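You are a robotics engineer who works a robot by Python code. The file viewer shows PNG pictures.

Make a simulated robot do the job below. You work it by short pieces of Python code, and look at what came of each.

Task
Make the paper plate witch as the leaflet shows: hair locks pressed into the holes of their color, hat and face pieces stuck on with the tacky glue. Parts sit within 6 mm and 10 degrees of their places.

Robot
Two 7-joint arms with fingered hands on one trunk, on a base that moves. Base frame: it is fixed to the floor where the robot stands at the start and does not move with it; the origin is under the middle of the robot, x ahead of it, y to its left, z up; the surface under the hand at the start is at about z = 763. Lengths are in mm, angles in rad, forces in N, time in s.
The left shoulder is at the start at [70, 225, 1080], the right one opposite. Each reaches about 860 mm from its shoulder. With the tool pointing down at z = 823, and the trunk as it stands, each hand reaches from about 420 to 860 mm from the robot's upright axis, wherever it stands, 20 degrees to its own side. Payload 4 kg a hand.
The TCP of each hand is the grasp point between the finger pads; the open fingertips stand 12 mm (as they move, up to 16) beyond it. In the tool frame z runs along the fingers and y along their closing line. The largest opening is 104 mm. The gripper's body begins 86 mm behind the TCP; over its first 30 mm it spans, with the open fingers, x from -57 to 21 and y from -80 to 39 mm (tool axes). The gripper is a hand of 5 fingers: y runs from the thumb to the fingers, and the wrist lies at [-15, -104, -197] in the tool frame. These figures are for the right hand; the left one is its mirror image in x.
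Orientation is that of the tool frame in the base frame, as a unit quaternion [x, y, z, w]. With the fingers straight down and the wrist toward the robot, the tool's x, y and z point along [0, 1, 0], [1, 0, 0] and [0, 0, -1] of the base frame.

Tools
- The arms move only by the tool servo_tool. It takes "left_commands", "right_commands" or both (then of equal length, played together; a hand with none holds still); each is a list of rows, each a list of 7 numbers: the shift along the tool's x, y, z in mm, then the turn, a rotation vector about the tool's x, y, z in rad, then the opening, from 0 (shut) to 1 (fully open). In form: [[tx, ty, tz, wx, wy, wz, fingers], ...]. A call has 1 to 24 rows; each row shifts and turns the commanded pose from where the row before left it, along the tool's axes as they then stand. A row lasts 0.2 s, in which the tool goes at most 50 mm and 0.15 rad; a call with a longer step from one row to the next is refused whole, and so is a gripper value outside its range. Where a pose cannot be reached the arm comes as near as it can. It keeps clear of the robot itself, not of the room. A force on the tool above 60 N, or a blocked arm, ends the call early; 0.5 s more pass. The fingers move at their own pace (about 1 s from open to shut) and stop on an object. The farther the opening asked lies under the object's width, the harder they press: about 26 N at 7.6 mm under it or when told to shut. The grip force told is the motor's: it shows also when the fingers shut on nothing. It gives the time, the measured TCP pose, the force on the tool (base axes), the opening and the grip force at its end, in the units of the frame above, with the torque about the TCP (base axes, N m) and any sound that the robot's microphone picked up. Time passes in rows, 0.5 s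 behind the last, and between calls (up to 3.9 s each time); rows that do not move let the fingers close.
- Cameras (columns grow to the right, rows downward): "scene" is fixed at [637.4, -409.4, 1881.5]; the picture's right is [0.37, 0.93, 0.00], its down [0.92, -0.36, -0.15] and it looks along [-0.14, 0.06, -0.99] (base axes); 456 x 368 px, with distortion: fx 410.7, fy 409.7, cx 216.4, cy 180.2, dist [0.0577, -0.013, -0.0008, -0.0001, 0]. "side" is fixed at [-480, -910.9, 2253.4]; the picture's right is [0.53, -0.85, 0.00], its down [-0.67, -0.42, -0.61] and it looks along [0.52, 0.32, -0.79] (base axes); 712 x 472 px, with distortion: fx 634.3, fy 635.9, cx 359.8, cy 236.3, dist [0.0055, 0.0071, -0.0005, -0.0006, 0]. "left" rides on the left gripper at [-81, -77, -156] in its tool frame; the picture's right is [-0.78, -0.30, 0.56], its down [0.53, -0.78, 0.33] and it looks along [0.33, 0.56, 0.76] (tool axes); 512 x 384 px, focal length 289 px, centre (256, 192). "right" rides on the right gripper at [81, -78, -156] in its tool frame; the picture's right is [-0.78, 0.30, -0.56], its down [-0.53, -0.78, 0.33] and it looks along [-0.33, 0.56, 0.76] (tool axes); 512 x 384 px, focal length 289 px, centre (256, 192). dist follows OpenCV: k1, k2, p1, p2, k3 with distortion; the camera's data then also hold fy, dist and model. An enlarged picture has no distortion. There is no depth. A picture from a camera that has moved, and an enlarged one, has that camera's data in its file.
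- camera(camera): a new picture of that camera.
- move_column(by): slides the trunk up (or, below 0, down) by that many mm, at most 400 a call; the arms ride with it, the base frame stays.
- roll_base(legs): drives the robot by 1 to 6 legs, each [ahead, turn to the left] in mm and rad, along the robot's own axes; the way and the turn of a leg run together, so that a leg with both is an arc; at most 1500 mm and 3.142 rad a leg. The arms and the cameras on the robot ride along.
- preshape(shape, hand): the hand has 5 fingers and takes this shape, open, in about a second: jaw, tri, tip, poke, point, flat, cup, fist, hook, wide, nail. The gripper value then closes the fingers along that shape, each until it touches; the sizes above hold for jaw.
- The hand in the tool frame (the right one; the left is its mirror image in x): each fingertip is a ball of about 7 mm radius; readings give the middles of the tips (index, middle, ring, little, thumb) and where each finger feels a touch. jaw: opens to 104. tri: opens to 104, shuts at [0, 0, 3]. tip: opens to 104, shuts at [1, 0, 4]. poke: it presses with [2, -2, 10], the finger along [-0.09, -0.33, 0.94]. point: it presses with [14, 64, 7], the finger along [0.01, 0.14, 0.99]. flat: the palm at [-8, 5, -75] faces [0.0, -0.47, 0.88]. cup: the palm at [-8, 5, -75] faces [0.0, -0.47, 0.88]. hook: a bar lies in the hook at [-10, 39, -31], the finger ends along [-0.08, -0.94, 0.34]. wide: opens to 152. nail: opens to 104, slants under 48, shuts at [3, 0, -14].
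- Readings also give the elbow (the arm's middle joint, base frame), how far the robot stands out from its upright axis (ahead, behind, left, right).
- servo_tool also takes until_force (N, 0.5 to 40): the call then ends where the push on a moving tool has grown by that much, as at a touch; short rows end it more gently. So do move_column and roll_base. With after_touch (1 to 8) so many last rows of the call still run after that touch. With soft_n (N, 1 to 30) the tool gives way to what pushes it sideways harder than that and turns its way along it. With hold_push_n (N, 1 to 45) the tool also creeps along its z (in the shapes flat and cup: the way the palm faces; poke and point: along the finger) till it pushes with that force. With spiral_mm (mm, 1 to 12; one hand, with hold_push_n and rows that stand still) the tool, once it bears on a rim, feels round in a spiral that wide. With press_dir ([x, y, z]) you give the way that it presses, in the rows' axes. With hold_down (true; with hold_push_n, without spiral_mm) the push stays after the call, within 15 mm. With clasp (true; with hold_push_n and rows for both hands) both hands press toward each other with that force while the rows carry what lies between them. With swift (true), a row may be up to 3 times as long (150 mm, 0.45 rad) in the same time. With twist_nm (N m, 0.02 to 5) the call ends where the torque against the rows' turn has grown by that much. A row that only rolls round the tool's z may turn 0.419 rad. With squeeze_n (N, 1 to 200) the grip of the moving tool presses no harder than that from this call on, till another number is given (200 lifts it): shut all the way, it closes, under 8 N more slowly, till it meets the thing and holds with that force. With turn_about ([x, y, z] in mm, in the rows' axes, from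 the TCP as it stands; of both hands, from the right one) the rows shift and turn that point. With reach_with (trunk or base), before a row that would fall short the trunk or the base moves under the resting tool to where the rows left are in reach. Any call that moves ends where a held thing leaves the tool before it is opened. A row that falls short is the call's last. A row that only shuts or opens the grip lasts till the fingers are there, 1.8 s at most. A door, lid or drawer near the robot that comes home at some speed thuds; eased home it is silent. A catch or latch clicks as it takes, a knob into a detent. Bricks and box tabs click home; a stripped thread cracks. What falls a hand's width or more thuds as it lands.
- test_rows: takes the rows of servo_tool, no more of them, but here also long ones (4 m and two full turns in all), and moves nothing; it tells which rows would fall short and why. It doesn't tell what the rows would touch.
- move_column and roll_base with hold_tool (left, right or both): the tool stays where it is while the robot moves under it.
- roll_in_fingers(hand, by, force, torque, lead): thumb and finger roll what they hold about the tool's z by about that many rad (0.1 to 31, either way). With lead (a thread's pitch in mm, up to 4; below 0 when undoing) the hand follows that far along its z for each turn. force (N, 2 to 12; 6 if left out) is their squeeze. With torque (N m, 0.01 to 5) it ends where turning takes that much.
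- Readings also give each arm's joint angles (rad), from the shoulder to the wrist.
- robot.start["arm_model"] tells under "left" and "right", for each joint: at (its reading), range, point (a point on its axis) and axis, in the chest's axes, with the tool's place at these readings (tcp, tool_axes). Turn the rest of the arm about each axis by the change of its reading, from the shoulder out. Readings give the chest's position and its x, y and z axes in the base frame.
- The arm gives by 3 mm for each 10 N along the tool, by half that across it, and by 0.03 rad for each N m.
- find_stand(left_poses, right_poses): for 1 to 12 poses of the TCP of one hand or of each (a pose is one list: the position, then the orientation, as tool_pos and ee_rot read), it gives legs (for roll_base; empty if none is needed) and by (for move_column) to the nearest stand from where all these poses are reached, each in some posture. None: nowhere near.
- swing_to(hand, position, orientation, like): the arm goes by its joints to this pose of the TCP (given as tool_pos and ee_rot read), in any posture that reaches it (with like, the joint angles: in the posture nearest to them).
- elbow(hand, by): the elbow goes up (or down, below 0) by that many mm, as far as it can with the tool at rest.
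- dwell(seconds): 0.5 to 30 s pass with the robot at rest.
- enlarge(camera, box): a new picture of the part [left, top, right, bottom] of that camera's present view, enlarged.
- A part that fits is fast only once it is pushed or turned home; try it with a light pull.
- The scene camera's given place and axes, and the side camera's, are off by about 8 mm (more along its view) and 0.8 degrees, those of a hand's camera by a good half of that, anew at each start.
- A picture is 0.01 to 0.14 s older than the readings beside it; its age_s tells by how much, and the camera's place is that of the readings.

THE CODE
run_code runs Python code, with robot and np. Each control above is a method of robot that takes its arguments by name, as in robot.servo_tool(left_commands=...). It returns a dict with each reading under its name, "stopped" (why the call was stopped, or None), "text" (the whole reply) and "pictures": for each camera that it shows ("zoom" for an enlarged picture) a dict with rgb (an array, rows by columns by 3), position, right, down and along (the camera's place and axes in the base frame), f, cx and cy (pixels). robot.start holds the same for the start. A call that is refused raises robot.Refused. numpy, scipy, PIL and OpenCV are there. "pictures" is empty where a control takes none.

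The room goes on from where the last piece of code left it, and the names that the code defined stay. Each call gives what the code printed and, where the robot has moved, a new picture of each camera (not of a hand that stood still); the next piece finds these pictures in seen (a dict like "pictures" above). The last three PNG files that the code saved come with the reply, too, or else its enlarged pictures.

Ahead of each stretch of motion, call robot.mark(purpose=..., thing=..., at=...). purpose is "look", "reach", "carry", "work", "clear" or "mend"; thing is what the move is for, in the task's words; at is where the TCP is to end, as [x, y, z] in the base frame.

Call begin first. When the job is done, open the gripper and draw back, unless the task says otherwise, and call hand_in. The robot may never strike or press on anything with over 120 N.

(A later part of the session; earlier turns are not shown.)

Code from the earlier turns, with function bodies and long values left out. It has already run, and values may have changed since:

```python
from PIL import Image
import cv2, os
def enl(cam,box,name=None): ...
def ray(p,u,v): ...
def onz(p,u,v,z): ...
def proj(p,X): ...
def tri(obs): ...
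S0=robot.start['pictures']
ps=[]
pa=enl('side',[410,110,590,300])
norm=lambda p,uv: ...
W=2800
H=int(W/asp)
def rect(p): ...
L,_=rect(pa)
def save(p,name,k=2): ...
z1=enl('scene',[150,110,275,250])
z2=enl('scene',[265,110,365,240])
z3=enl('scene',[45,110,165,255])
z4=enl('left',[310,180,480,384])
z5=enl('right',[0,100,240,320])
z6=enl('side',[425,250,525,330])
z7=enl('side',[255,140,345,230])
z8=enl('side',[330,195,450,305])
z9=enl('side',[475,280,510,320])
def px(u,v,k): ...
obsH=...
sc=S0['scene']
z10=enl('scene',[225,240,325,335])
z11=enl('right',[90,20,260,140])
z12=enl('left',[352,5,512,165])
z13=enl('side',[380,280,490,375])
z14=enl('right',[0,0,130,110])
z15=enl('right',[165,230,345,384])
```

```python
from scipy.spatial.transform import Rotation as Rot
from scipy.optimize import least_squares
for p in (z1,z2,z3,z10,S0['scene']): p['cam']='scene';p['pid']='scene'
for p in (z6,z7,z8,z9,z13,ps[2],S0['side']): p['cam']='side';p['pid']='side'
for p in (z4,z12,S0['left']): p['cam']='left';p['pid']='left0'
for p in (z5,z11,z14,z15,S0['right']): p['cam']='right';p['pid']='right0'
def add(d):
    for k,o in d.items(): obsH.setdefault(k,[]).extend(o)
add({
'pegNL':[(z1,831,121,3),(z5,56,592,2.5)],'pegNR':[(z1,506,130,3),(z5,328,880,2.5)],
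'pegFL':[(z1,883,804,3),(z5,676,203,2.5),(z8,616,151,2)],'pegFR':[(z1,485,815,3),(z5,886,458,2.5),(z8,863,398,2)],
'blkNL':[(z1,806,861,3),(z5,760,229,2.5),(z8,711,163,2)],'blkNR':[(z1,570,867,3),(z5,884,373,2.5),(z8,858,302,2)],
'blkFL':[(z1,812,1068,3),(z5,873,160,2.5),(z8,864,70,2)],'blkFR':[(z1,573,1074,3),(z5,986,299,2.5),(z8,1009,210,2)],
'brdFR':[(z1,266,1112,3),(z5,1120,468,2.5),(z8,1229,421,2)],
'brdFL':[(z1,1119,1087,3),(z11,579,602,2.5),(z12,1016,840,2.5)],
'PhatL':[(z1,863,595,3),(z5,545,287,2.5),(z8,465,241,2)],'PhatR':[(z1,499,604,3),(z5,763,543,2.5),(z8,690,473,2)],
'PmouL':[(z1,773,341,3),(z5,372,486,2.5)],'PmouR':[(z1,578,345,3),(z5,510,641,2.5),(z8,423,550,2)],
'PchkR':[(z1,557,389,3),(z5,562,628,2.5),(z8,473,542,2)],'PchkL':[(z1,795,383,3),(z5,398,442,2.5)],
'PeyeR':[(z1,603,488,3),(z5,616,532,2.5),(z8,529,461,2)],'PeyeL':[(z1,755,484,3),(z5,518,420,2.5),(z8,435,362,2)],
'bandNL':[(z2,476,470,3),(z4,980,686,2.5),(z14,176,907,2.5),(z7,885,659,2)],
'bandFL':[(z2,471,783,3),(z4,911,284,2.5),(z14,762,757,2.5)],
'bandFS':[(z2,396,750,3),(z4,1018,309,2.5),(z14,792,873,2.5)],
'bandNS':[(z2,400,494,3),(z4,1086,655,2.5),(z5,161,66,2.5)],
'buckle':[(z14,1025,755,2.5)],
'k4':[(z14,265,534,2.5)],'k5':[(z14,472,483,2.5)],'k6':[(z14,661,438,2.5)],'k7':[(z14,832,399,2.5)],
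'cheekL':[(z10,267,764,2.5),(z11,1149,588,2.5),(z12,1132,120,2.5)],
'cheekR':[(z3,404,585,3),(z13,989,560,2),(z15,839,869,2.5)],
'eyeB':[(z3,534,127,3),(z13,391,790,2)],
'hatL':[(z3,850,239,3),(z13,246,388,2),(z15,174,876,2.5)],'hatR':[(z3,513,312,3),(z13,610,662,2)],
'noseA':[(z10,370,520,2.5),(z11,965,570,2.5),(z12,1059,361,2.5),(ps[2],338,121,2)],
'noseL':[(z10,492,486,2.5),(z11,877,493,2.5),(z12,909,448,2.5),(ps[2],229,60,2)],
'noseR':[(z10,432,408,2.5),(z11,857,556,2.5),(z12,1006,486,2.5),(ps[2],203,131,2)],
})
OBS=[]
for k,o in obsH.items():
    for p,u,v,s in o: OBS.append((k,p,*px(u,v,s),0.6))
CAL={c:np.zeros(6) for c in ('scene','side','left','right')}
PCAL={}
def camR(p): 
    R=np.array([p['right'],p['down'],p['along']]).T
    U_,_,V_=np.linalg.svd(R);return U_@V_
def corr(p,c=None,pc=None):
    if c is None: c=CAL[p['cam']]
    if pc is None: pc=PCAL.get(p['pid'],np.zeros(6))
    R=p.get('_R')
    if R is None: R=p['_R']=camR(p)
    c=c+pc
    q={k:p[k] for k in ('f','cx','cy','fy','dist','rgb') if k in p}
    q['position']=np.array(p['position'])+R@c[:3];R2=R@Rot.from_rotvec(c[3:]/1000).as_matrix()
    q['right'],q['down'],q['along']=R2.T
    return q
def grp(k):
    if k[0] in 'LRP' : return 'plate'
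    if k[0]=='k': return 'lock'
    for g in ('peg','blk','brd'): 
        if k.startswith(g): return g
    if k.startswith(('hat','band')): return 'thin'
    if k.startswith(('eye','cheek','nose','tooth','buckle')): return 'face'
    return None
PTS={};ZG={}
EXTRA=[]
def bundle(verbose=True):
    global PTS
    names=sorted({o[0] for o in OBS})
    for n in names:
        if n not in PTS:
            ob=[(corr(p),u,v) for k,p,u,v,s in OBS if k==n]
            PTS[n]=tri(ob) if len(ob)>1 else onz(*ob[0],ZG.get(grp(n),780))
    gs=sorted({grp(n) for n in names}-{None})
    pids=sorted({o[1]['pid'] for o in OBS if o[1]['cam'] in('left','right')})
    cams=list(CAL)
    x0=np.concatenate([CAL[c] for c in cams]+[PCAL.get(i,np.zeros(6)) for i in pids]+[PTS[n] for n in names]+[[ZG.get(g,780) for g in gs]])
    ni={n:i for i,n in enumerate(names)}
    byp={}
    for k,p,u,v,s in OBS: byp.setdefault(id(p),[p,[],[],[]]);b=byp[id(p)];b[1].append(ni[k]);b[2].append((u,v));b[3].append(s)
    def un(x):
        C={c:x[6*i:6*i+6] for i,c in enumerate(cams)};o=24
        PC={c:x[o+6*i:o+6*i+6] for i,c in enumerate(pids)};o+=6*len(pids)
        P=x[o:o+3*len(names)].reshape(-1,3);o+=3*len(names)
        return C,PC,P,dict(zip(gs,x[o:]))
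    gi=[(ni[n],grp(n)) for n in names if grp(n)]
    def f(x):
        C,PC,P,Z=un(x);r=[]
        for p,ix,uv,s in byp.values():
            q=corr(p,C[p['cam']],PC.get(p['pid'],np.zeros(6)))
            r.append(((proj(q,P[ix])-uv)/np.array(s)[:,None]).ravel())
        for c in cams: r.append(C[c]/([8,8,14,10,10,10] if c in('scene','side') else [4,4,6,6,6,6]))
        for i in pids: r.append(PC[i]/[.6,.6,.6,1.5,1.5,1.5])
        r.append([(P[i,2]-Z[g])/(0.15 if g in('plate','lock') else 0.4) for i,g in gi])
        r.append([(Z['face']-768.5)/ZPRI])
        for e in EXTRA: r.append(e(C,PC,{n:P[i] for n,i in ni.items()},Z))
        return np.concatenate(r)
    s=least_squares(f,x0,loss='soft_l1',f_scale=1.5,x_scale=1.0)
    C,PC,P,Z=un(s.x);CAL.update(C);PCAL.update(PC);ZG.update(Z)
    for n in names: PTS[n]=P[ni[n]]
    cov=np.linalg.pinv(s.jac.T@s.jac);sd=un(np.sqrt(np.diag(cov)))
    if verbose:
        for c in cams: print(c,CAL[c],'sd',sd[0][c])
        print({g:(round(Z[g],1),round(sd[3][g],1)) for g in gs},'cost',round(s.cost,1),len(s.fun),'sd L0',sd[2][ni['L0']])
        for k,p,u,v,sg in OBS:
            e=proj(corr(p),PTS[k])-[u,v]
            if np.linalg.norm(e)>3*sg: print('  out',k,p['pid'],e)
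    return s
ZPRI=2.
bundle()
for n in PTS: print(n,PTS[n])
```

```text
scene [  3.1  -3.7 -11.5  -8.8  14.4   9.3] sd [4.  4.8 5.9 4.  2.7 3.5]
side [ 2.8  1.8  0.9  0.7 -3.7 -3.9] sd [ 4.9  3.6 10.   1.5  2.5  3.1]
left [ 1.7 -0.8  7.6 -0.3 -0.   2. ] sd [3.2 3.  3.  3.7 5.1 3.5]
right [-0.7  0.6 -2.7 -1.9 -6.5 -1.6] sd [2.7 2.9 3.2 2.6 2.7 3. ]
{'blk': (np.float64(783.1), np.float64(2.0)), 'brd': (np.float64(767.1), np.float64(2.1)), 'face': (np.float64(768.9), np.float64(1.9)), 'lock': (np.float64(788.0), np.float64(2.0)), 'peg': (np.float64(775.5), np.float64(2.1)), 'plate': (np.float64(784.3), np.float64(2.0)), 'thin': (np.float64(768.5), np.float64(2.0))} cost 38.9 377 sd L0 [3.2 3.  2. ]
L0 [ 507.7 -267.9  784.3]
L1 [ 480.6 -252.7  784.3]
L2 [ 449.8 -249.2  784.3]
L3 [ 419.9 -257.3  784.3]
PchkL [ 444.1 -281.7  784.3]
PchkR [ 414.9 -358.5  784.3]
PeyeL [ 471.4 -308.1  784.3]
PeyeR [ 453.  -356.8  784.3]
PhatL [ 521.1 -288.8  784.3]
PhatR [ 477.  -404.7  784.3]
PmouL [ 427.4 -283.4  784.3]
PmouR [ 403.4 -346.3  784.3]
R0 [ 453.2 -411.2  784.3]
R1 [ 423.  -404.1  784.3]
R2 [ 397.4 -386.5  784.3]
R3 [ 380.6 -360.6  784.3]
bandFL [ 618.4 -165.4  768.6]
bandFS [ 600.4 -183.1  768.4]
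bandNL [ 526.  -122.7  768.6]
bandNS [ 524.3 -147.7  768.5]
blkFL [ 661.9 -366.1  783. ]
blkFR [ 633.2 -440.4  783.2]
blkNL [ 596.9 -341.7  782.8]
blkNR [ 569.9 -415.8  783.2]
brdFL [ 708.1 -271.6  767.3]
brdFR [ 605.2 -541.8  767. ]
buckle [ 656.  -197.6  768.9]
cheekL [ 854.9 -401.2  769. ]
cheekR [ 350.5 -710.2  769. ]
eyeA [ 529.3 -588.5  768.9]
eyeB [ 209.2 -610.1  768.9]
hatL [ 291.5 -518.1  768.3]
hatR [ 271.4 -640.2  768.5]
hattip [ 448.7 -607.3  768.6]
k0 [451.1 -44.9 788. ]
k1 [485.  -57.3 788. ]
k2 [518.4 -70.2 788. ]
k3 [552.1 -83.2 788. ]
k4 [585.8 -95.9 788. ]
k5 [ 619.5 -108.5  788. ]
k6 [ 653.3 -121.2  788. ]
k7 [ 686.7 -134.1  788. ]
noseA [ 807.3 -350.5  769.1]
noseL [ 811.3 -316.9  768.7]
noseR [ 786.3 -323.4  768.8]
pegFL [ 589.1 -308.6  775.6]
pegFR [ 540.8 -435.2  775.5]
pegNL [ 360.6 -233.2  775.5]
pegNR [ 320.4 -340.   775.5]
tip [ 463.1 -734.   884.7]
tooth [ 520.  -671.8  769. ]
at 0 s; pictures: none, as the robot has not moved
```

```python
def plate_frame():
    global PC0,PV,PU,PYAW
    Ls=np.array([PTS[f'L{i}'] for i in range(4)]);Rs=np.array([PTS[f'R{i}'] for i in range(4)])
    u=(Ls-Rs).sum(0);u[2]=0;PU=u/np.linalg.norm(u);PV=np.array([PU[1],-PU[0],0])
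    # circle fit
    A=np.r_[Ls,Rs][:,:2];s=np.linalg.lstsq(np.c_[2*A,np.ones(8)],(A**2).sum(1),rcond=None)[0]
    PC0=np.array([s[0],s[1],ZG['plate']]);PYAW=np.degrees(np.arctan2(PV[1],PV[0]))
    return np.sqrt(s[2]+s[0]**2+s[1]**2)
print(plate_frame(),PC0,PYAW)
def toP(X): d=np.array(X)[:2]-PC0[:2];return np.array([-d@PU[:2],d@PV[:2]])   # (right, up) as in the leaflet
def fromP(a,b,z=None): X=PC0-a*PU+b*PV;X[2]=PC0[2] if z is None else z;return X
for n in PTS:
    if grp(n) in('plate','blk','peg'): print(n,toP(PTS[n]))
def ortho(p,z,ctr,size,res=0.2,grid=10,yaw=None):
    q=corr(p);w,h=int(size[0]/res),int(size[1]/res)
    a=ctr[0]+(np.arange(w)-w/2+.5)*res;b=ctr[1]-(np.arange(h)-h/2+.5)*res
    A,B=np.meshgrid(a,b);X=PC0-A[...,None]*PU+B[...,None]*PV;X[...,2]=z
    uv=proj(q,X).astype(np.float32)
    im=cv2.remap(p['rgb'],uv[...,0],uv[...,1],cv2.INTER_CUBIC)
    return im,a,b
def gridon(im,a,b,g=10):
    im=im.copy();ov=im.copy()
    for t in np.arange(np.ceil(a[0]/g)*g,a[-1],g):
        x=int(round((t-a[0])/(a[1]-a[0])));cv2.line(ov,(x,0),(x,len(b)),(255,255,255),1);cv2.putText(im,str(int(t)),(x+2,12),0,0.4,(0,255,255),1)
    for t in np.arange(np.ceil(b[-1]/g)*g,b[0],g):
        y=int(round((t-b[0])/(b[1]-b[0])));cv2.line(ov,(0,y),(len(a),y),(255,255,255),1);cv2.putText(im,str(int(t)),(2,y-2),0,0.4,(0,255,255),1)
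    return cv2.addWeighted(im,0.8,ov,0.2,0)
im,a,b=ortho(z5,784.3,(0,0),(240,240),0.2);Image.fromarray(gridon(im,a,b)).save('a0.png')
# leaflet -> plate
lp=np.array([(882,607),(875,666),(890,728),(925,777),(1173,606),(1182,666),(1168,727),(1134,776)],float)
pp=np.array([toP(PTS[n]) for n in ['L0','L1','L2','L3','R0','R1','R2','R3']])
Af=np.linalg.lstsq(np.c_[pp,np.ones(8)],lp,rcond=None)[0];print(Af,np.c_[pp,np.ones(8)]@Af-lp)
L2=L[H//2:,W//2:]
a=(np.arange(1200)-600+.5)*0.3;b=40-(np.arange(1300)-650+.5)*0.3;A,B=np.meshgrid(a,b)
uv=(np.stack([A,B,np.ones_like(A)],-1)@Af).astype(np.float32)
LP=cv2.remap(L2,uv[...,0],uv[...,1],cv2.INTER_CUBIC);Image.fromarray(gridon(LP,a,b,20)).save('a1.png')
im,a,b=ortho(S0['scene'],768.8,(-20,100),(900,600),0.65);Image.fromarray(gridon(im,a,b,50)).save('a2.png')
```

```text
81.10171059461446 [ 455.7 -330.   784.3] -20.8433815711619
L0 [-76.6  26.5]
L1 [-81.1  -4.3]
L2 [-73.5 -34.3]
L3 [-55.2 -59.3]
PchkL [-41.1 -28. ]
PchkR [ 41.1 -28. ]
PeyeL [-26.1   6.9]
PeyeR [25.9  7. ]
PhatL [-61.8  46.4]
PhatR [62.2 46.5]
PmouL [-33.5 -43. ]
PmouR [ 33.8 -43.1]
R0 [76.7 26.6]
R1 [80.8 -4.2]
R2 [ 73.5 -34.4]
R3 [ 55.3 -59.4]
blkFL [-39.7 205.5]
blkFR [ 40.  205.1]
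blkNL [-39.3 136.1]
blkNR [ 39.5 137.3]
pegFL [-67.5 117. ]
pegFR [ 67.9 117. ]
pegNL [ -56.7 -123.3]
pegNR [  57.5 -122.9]
[[   1.9   -0. ]
 [  -0.    -2. ]
 [1028.2  658.7]] [[ 0.5 -0.6]
 [-0.3  1.6]
 [-0.2 -0.9]
 [-0.1 -0.2]
 [ 0.  -0.5]
 [-0.6  0.6]
 [ 0.3 -0.4]
 [ 0.4  0.3]]
at 0 s; pictures: a0.png, a1.png, a2.png
```

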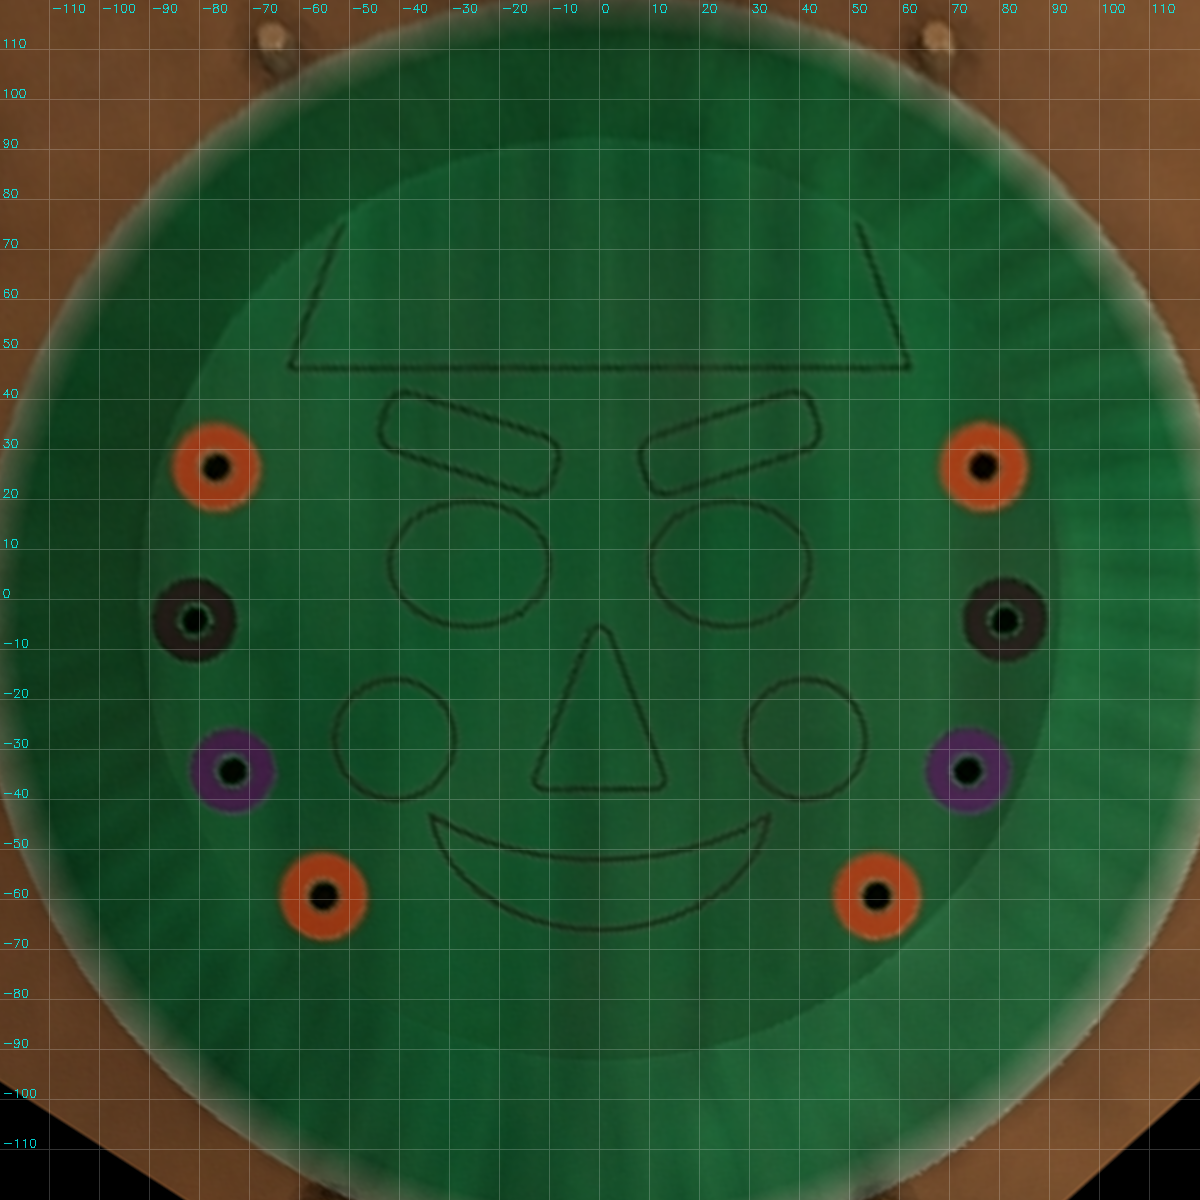

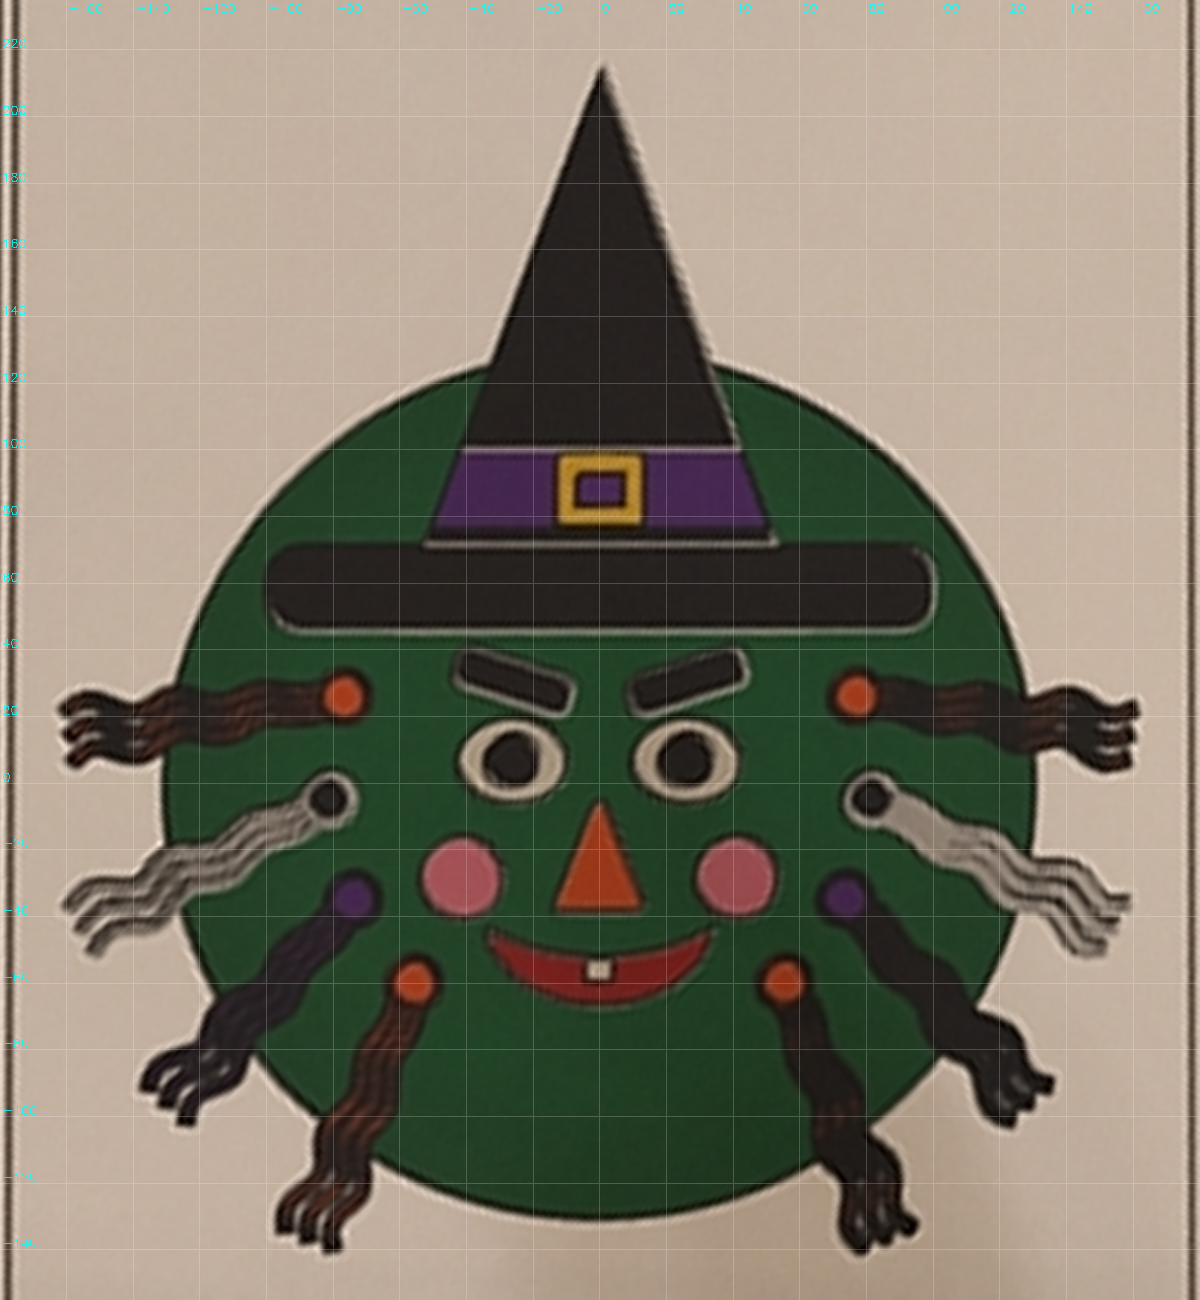

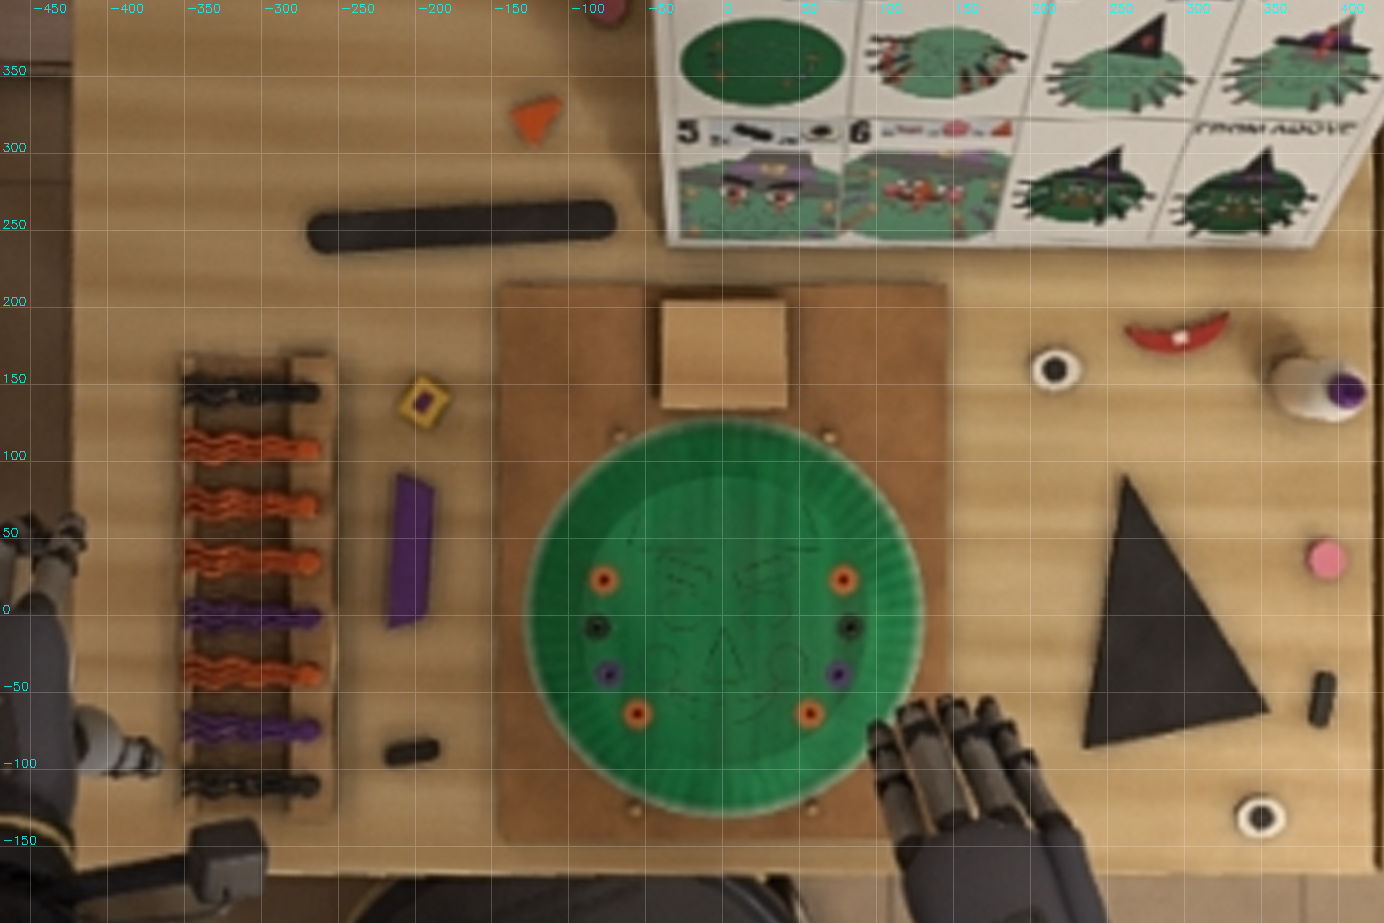

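```python
AM=robot.start['arm_model']
def fk(h,q,all=False):
    m=AM[h];R=np.eye(3);t=np.zeros(3);pts=[];axs=[]
    for i in range(7):
        a=np.array(m['axis'][i]);a=a/np.linalg.norm(a);p=np.array(m['point'][i])
        pts.append(R@p+t);axs.append(R@a)
        Ri=Rot.from_rotvec(a*(q[i]-m['at'][i])).as_matrix()
        t=R@(p-Ri@p)+t;R=R@Ri
    P=R@np.array(m['tcp'])+t;RR=R@np.array(m['tool_axes']).T
    return (P,RR,np.array(pts),np.array(axs)) if all else (P,RR)
for h in('left','right'):
    P,RR,pts,axs=fk(h,np.zeros(7),True);print(h,P,'\n',np.round(RR,2).tolist(),'\n',pts.tolist(),'\n',np.round(axs,2).tolist())
def Rdown(yaw):
    c,s=np.cos(np.radians(yaw)),np.sin(np.radians(yaw))
    return np.array([[-s,c,0],[c,s,0],[0,0,-1]]).T
r=robot.test_rows(right_commands=[[0,0,200,0,0,0,1],[0,0,0,0,0,-1.5,1],[0,0,0,0,0,-1.0,1],[0,0,0,0,0,-.5,1]])
print(r)
```

```text
left [  34.6  210.1 -860.4] 
 [[-0.0, 0.8, -0.6], [1.0, 0.0, -0.0], [-0.0, -0.6, -0.8]] 
 [[69.8, 155.2, 0.0], [69.81385300891075, 225.1999976046795, -0.011976602268219949], [69.84933165801073, 225.18401107371457, -99.02277644600383], [89.89030759763853, 225.16613580014211, -330.00799018026396], [69.85425752652964, 225.14185000364415, -429.15518432991246], [69.88775271295833, 225.13094924671054, -640.003207226135], [69.89162774385716, 225.12770532661034, -694.9833852402257]] 
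 [[0.0, -1.0, 0.0], [1.0, 0.0, 0.0], [-0.0, 0.0, 1.0], [0.0, -1.0, 0.0], [-0.0, 0.0, 1.0], [0.0, -1.0, 0.0], [-0.0, 0.0, 1.0]]
right [  34.6 -210.  -860.3] 
 [[0.0, 0.8, -0.6], [1.0, -0.0, -0.0], [-0.0, -0.6, -0.8]] 
 [[69.8, -154.8, 0.1], [69.79114593942006, -224.7999993689224, 0.10315538793462764], [69.81357728825759, -224.84189251237953, -98.88698423111592], [89.83153357094328, -224.91088924409914, -329.85996244656747], [69.79363550727783, -224.90375938444666, -429.12311064545975], [69.7943210047264, -224.91676633271516, -639.9154488134998], [69.81270966665943, -224.9234050685232, -694.895623583905]] 
 [[0.0, -1.0, 0.0], [-1.0, 0.0, -0.0], [0.0, -0.0, -1.0], [0.0, -1.0, 0.0], [0.0, -0.0, -1.0], [-0.0, -1.0, 0.0], [0.0, -0.0, -1.0]]
{'stopped': None, 'text': 'every row is in reach\nright fingertips at the last pose, as now bent (base frame): [[314.0, -404.0, 884.0], [315.0, -387.0, 883.0], [318.0, -370.0, 887.0], [322.0, -355.0, 906.0], [431.0, -414.0, 885.0]]', 'every row is in reach': '', 'right fingertips at the last pose, as now bent (base frame)': [[314.0, -404.0, 884.0], [315.0, -387.0, 883.0], [318.0, -370.0, 887.0], [322.0, -355.0, 906.0], [431.0, -414.0, 885.0]], 'pictures': {}}
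at 0 s; pictures: scene, side
```

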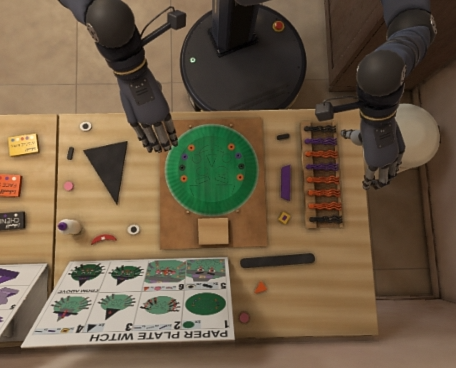

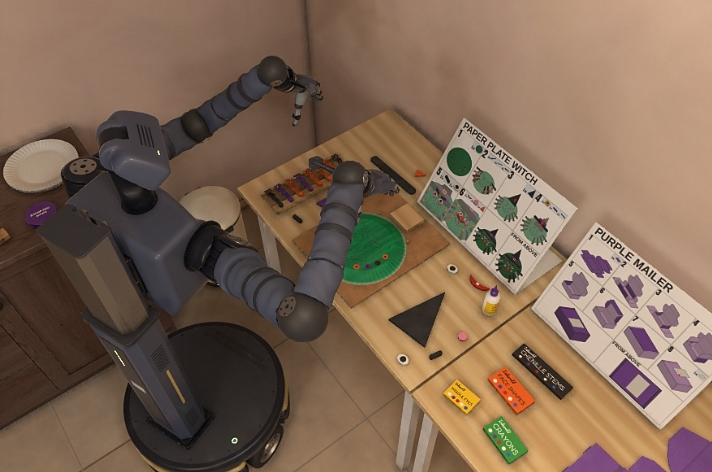

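```python
RT0=np.array([[0,0.7985,-0.602],[1,0,0],[0,-0.602,-0.7985]])
LIM=np.array(AM['left']['range'])
def ik_all(h,P,R,n=72):
    # P,R in chest frame; returns (2,n,7) for the two wrist branches and the elbows
    s=1 if h=='left' else -1
    S=np.array([69.8,225*s,0]);off=RT0.T@np.array([-35.2,-15*s,-220.4])
    Wp=P-R@off;d=np.linalg.norm(Wp-S)
    l1=np.hypot(330,20);l2=np.hypot(310,20);c=(d*d-l1*l1-l2*l2)/(2*l1*l2)
    if abs(c)>1: return None,None
    q4=np.arccos(c)-np.arctan2(20,330)-np.arctan2(20,310)
    best=None
    for q4 in (q4,np.arccos(c)+np.arctan2(20,330)+np.arctan2(20,310)):
        R4=Rot.from_rotvec([0,-q4,0]).as_matrix();w0=np.array([20,0,-330])+R4@np.array([-20,0,-310])
        if abs(np.linalg.norm(w0)-d)<0.5: best=(q4,R4,w0)
    if best is None: return None,None
    q4,R4,w0=best
    wd=(Wp-S)/d;R0=Rot.align_vectors([wd],[w0/d])[0]
    psi=np.linspace(-np.pi,np.pi,n,endpoint=False)
    R3=Rot.from_rotvec(psi[:,None]*wd)*R0
    e=R3.as_euler('YXZ');e2=np.c_[e[:,0]+np.pi,np.pi-e[:,1],e[:,2]+np.pi];e2=(e2+np.pi)%(2*np.pi)-np.pi
    Rw=Rot.from_matrix(np.einsum('nji,jk->nik',R3.as_matrix()@R4,R@RT0.T));w=Rw.as_euler('ZYZ')
    w2=np.c_[w[:,0]+np.pi,-w[:,1],w[:,2]+np.pi];w2=(w2+np.pi)%(2*np.pi)-np.pi
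    out=[]
    for ww in (w,w2):
        o=[]
        for ee in (e,e2):
            o.append(np.c_[-ee[:,0],s*ee[:,1],s*ee[:,2],np.full(n,q4),s*ww[:,0],-ww[:,1],s*ww[:,2]])
        out.append(np.concatenate(o))
    El=S+R3.apply([20,0,-330])
    return np.array(out),np.concatenate([El,El])
def margin(Q): return np.minimum(Q-LIM[:,0],LIM[:,1]-Q).min(-1)
def toChest(st,P,R):
    x,y,hd,z=st;Rz=Rot.from_euler('z',hd,degrees=True).as_matrix()
    return Rz.T@(np.array(P)-[x,y,z]),Rz.T@R
def mg(h,st,P,R,br=(0,)):
    Q,El=ik_all(h,*toChest(st,P,R))
    if Q is None: return -1
    s=1 if h=='left' else -1
    m=margin(Q[list(br)]);ok=((El[:,1]*s>200)|(El[:,0]>280))&(El[:,2]+st[3]>880)
    m=np.where(ok[None],m,-1)
    return m.max()
import warnings;warnings.filterwarnings('ignore')
for h in('left','right'):
    Q,El=ik_all(h,np.array(AM[h]['tcp']),np.array(AM[h]['tool_axes']).T,720);d=np.abs(Q-AM[h]['at']).max(-1);print(d.min(),np.unravel_index(d.argmin(),d.shape))
yaws=np.arange(-180,181,10)
def line(h,st,P,br=(0,)): return ''.join('#' if m>0.15 else '+' if m>0.03 else '.' for m in [mg(h,st,P,Rdown(y),br) for y in yaws])
print(' '*22+''.join('|' if y%90==0 else ' ' for y in yaws))
for st in [(0,0,0,1080),(0,0,0,1250),(0,0,0,1400),(60,-40,-21,1080),(60,-40,-21,1250),(60,-40,-21,1350),(60,-40,-45,1250)]:
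    print(st)
    for h in('left','right'):
        for n in('k0','k7','L0','R0','R3'):
            print(f'{h:6s}{n:16s}'+line(h,st,PTS[n]+[0,0,10]),' ',line(h,st,PTS[n]+[0,0,10],(1,)))
```

```text
0.001027532998502556 (np.int64(0), np.int64(472))
0.0018728043171138964 (np.int64(0), np.int64(877))
                      |        |        |        |        |
(0, 0, 0, 1080)
left  k0              ##########################++..+######   ##########+##########################
left  k7              ............+#####+..................   ............+#.###+..................
left  L0              .........++##++++....................   .........++.#++++....................
left  R0              .....................................   .....................................
left  R3              .....................................   .....................................
right k0              ######+++++##########################   #########################+###########
right k7              .........###################.........   .........############+######.........
right L0              ###+..++#############################   #####################################
right R0              ###+++###############################   #####################################
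right R3              ####+...+##++++++++##################   ###########++++++++##################
(0, 0, 0, 1250)
left  k0              ###########################++...+++##   ##############++############+++++++##
left  k7              .....................................   .....................................
left  L0              ............++.......................   .............+.......................
left  R0              .....................................   .....................................
left  R3              .....................................   .....................................
right k0              #####+...++##########################   ###################+.+###############
right k7              ............#############............   ............#############............
right L0              #+++.++##############################   ################+++##################
right R0              #####################################   ##############+.+####################
right R3              ###++.++#############################   #############+...+###################
(0, 0, 0, 1400)
left  k0              ......##################+............   ......########...+######+............
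left  k7              .....................................   .....................................
left  L0              .....................................   .....................................
left  R0              .....................................   .....................................
left  R3              .....................................   .....................................
right k0              .......+#########################....   .......+###########...+##########....
right k7              .....................................   .....................................
right L0              ......#######################........   ......##########...+#########........
right R0              ...#########################.........   ...###########...+##########.........
right R3              #####################################   ##############+..+###################
(60, -40, -21, 1080)
left  k0              ##########++.......++#+..+###########   ##########++.......++################
left  k7              ...##########################+.......   ...#########+################+.......
left  L0              #########################++...+++####   #########+###############++++++++####
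left  R0              ...+############++...................   ...+#####+######++...................
left  R3              +################++................++   +################++................++
right k0              ++..........+++#####################+   ++..........+++#####################+
right k7              .............++###########...........   .............++######+####...........
right L0              ###+.++##############################   #####################################
right R0              ##+..++##############################   #####################################
right R3              ####++..+####+++++++#################   #############+++++++##+##############
(60, -40, -21, 1250)
left  k0              #######################++++##########   ############+....+###################
left  k7              ......#####################..........   ......#####################..........
left  L0              .#######################++...........   .#######################++...........
left  R0              ......+########++....................   ......+########++....................
left  R3              ..+##############++..................   ..+#############+++..................
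right k0              ...........++#####################++.   ...........++#######++############++.
right k7              ...............++######..............   ...............++######..............
right L0              #+...++##############################   #################++##################
right R0              ++..++##############################+   ###############+++###################
right R3              ####+..++############################   ##############+...+##################
(60, -40, -21, 1350)
left  k0              #########################+++#########   #############....####################
left  k7              .........###############.............   .........###############.............
left  L0              ....#################++..............   ....########+++######++..............
left  R0              .........++++++......................   .........+++++.......................
left  R3              ....+###########+....................   ....+######++++++....................
right k0              .............+##################+....   .............+++#+++..+#########+....
right k7              .....................................   .....................................
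right L0              .....+########################.......   .....+##########+..+##########.......
right R0              ################################....#   ##############+...##############....#
right R3              ##++++###############################   ##############+....##################
(60, -40, -45, 1250)
left  k0              ###############+++###################   #############+...+###################
left  k7              #####################################   ###############++####################
left  L0              #######################++..++########   ############+.+######################
left  R0              ########################+...........#   ########################+...........#
left  R3              ######################++..++#########   ##########+++########################
right k0              .................++######+++.........   ..................++###+#+++.........
right k7              .....................................   .....................................
right L0              ..........++###############..........   ..........++###############..........
right R0              .....+######################.........   .....+######################.........
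right R3              ++..++##############################+   ###############+++###################
at 0 s; pictures: none, as the robot has not moved
```

```python
def overlay(p,curves,k=3,box=None):
    q=corr(p);im=cv2.resize(p['rgb'],None,fx=k,fy=k,interpolation=cv2.INTER_CUBIC)
    for X,col in curves:
        uv=(proj(q,np.atleast_2d(X))+.5)*k-.5
        for u,v in uv: cv2.circle(im,(int(round(u)),int(round(v))),1,col,-1)
    if box: im=im[box[1]*k:box[3]*k,box[0]*k:box[2]*k]
    return im
def circ(C,r,z=None,n=40):
    t=np.linspace(0,2*np.pi,n,endpoint=False);X=np.array(C,float)+np.c_[r*np.cos(t),r*np.sin(t),0*t]
    if z is not None: X[:,2]=z
    return X
za=enl('right',[30,35,110,80]);za.update(cam='right',pid='right0')
cv=[]
for n in('k4','k5','k6','k7'): cv+=[(circ(PTS[n],7),(0,255,0)),(circ(PTS[n],7,779),(0,255,255))]
Image.fromarray(overlay(za,cv,3)).save('a0.png')
q=corr(z14)
# rack corner top/bottom, band corner top/bottom, buckle
def hgt(p,a,b,k,zt):
    q=corr(p);X=onz(q,*px(*a,k),zt);d=ray(q,*px(*b,k));o=q['position'];t=((X-o)[:2]@d[:2])/(d[:2]@d[:2]);return zt-(o+t*d)[2]
print('rack',hgt(z14,(963,464),(956,508),2.5,779),'band',hgt(z14,(792,873),(789,890),2.5,768.5),'buckle',hgt(z14,(1094,810),(1089,826),2.5,769),'hat',hgt(z13,(610,662),(609,677),2,768.5),'cheek',hgt(z13,(989,601),(988,614),2,769))
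def torows(P0,R0,poses,g=1):
    rows=[]
    for P,R in poses:
        rows.append([*(R0.T@(np.array(P)-P0)),*Rot.from_matrix(R0.T@R).as_rotvec(),g]);P0,R0=np.array(P),R
    return np.array(rows).tolist()
LAST=robot.start
def pose(h): return np.array(LAST[h+'_tool_pos'],float),Rot.from_quat(LAST[h+'_ee_rot']).as_matrix()
up=np.array([0,0,1.])
seq=[(PTS['k7']+60*up,Rdown(-21)),(PTS['k7']+2*up,Rdown(-21)),(PTS['k7']+40*up,Rdown(-21)),(PTS['L1']+40*up,Rdown(7)),(PTS['L1']+8*up,Rdown(7)),(PTS['k0']+40*up,Rdown(-21)),(PTS['k0']+2*up,Rdown(-21)),(PTS['k0']+40*up,Rdown(-21)),(PTS['L1']+50*up,Rdown(65)),(PTS['R0']+40*up,Rdown(151)),(PTS['R0']+8*up,Rdown(151))]
print(robot.test_rows(right_commands=torows(*pose('right'),seq))['text'])
```

```text
rack 12.997732255039864 band 5.73797095887619 buckle 5.608906381257157 hat 8.122347625517705 cheek 6.73944343477865
every row is in reach
right fingertips at the last pose, as now bent (base frame): [[400.0, -389.0, 789.0], [408.0, -374.0, 788.0], [416.0, -359.0, 792.0], [425.0, -347.0, 811.0], [506.0, -441.0, 790.0]]
at 0 s; pictures: scene, side, a0.png
```

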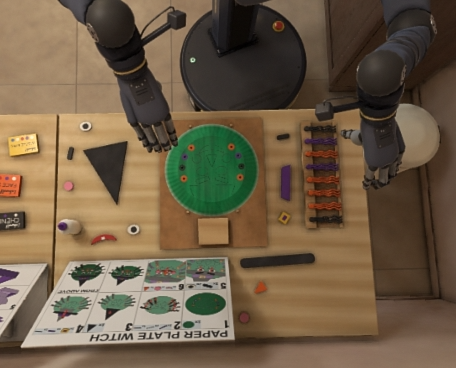

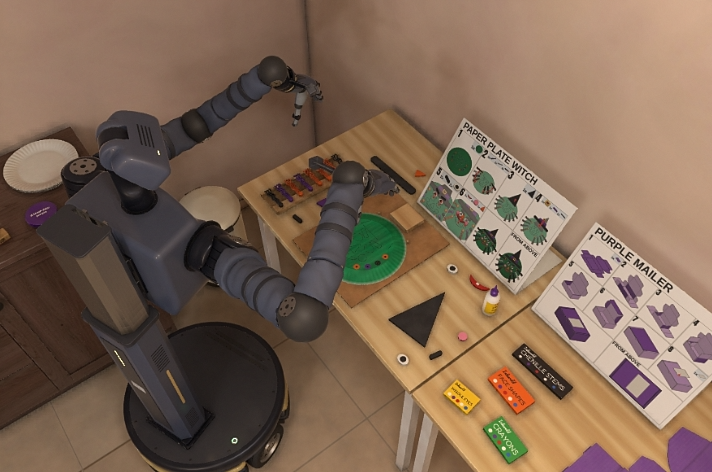

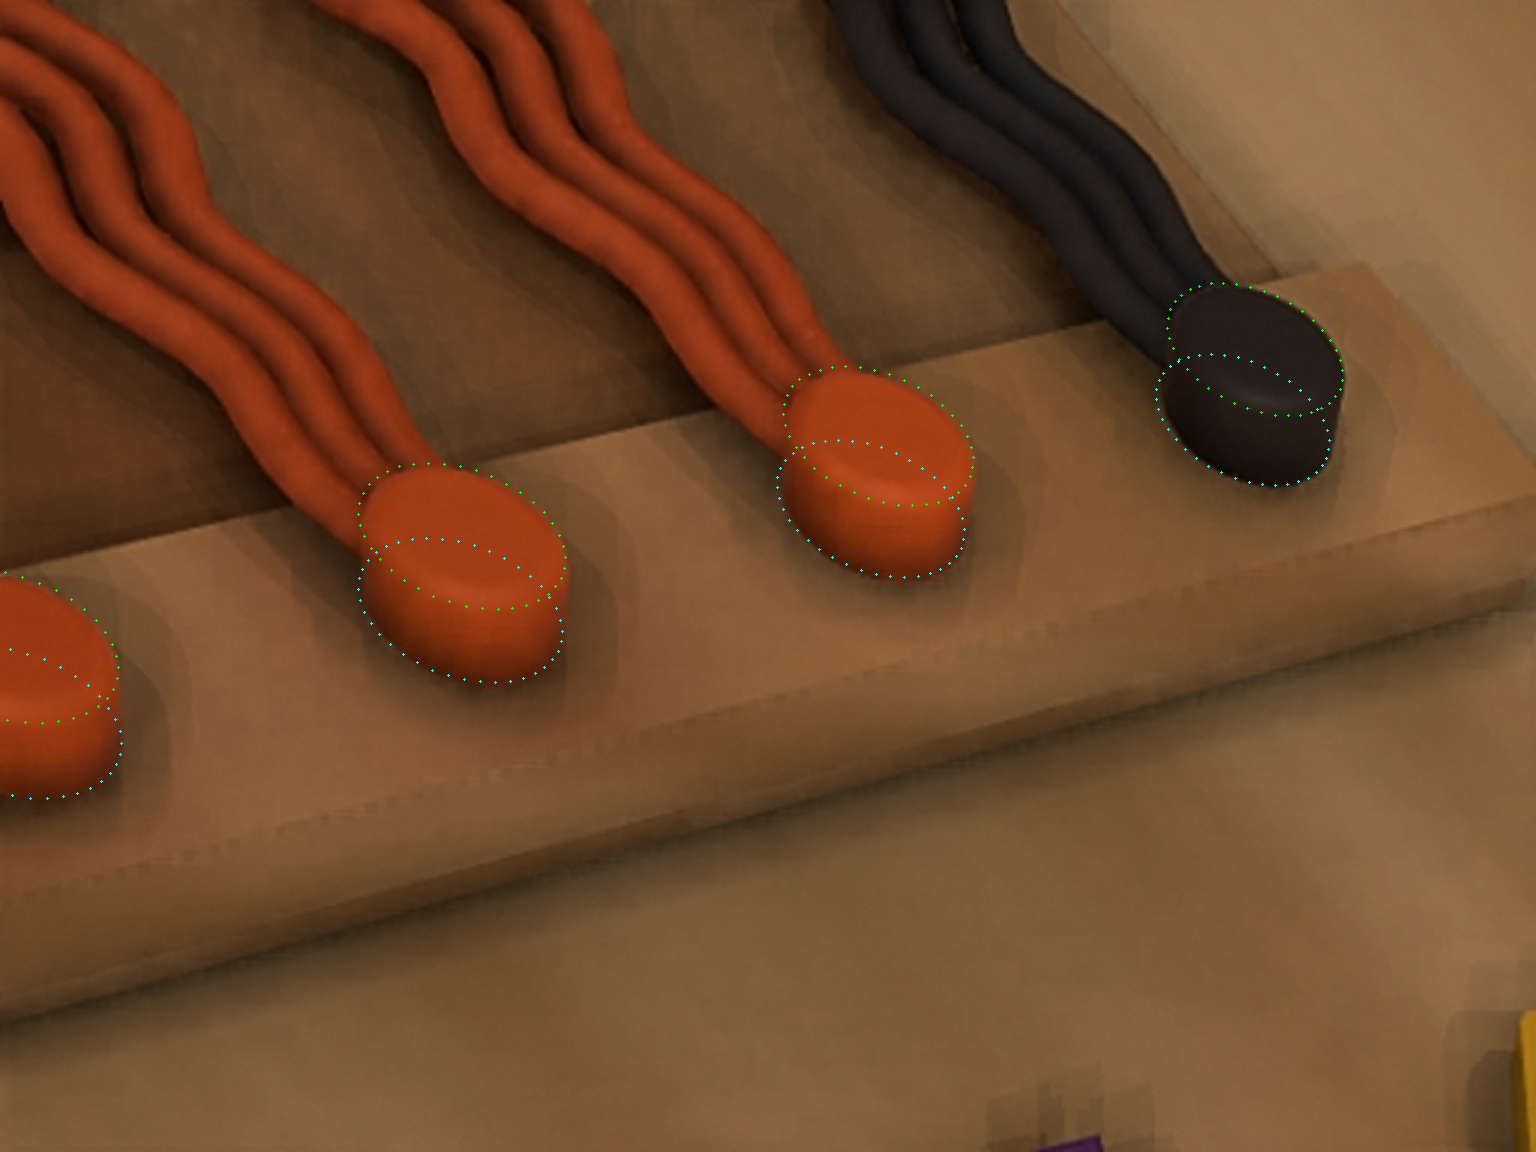

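```python
q=corr(S0['left']);X=onz(q,263,221,0);print('corner',X,toP(X))
X=onz(q,262,340,0);print(X,toP(X))
q=corr(S0['scene'])
for uv,z in (((440,100),0),((440,290),0),((440,135),600),((332,80),0),((360,70),800)): X=onz(q,*uv,z);print(uv,X,toP(X))
q=corr(S0['side'])
for uv,z in (((68,127),850),((0,152),850),((212,205),600)): X=onz(q,*uv,z);print(uv,X,toP(X))
print('robot',toP([0,0,0]))
# leaflet top corners
Xa=tri([(corr(S0['side']),*proj(S0['side'],S0['side']['position']+1000*ray(pa,265,18))),(corr(S0['right']),332,27)]);print('leaflet TL',Xa,toP(Xa))
Xb=tri([(corr(S0['side']),*proj(S0['side'],S0['side']['position']+1000*ray(pa,149,231))),(corr(S0['right']),211,134)]);print('leaflet BL',Xb,toP(Xb))
Xc=tri([(corr(S0['side']),*proj(S0['side'],S0['side']['position']+1000*ray(pa,549,245))),(corr(S0['scene']),21,347)]);print('leaflet TR',Xc,toP(Xc))
print(robot.test_rows(left_commands=torows(*pose('left'),[([470,230,1054],Rdown(0))]))['text'])
```

```text
corner [1227.5  403.5    0. ] [-960.2  460.3]
[720.5 610.7   0. ] [-973.4  -87.2]
(440, 100) [432.9 852.    0. ] [-1096.5  -441.9]
(440, 290) [1219.9  453.3    0. ] [-1004.    435.4]
(440, 135) [602.3 401.5 600. ] [-735.8 -123.3]
(332, 80) [146.5 423.4   0. ] [-594.1 -557.1]
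(360, 70) [356.8 156.6 800. ] [-419.6 -265.6]
(68, 127) [308.6 687.8 850. ] [-898.9 -499.7]
(0, 152) [118.5 778.4 850. ] [-915.9 -709.5]
(212, 205) [441.3 262.8 600. ] [-548.9 -224.4]
robot [-146.3 -543.3]
leaflet TL [ 832.4 -436.2 1029.3] [-34.8 389.8]
leaflet BL [ 694.7 -384.3  766.5] [-34.4 242.7]
leaflet TR [ 684.9 -827.8 1027.6] [383.6 391.3]
every row is in reach
left fingertips at the last pose, as now bent (base frame): [[528.0, 225.0, 1052.0], [529.0, 242.0, 1051.0], [530.0, 259.0, 1055.0], [527.0, 274.0, 1074.0], [411.0, 231.0, 1053.0]]
at 0 s; pictures: scene, side
```

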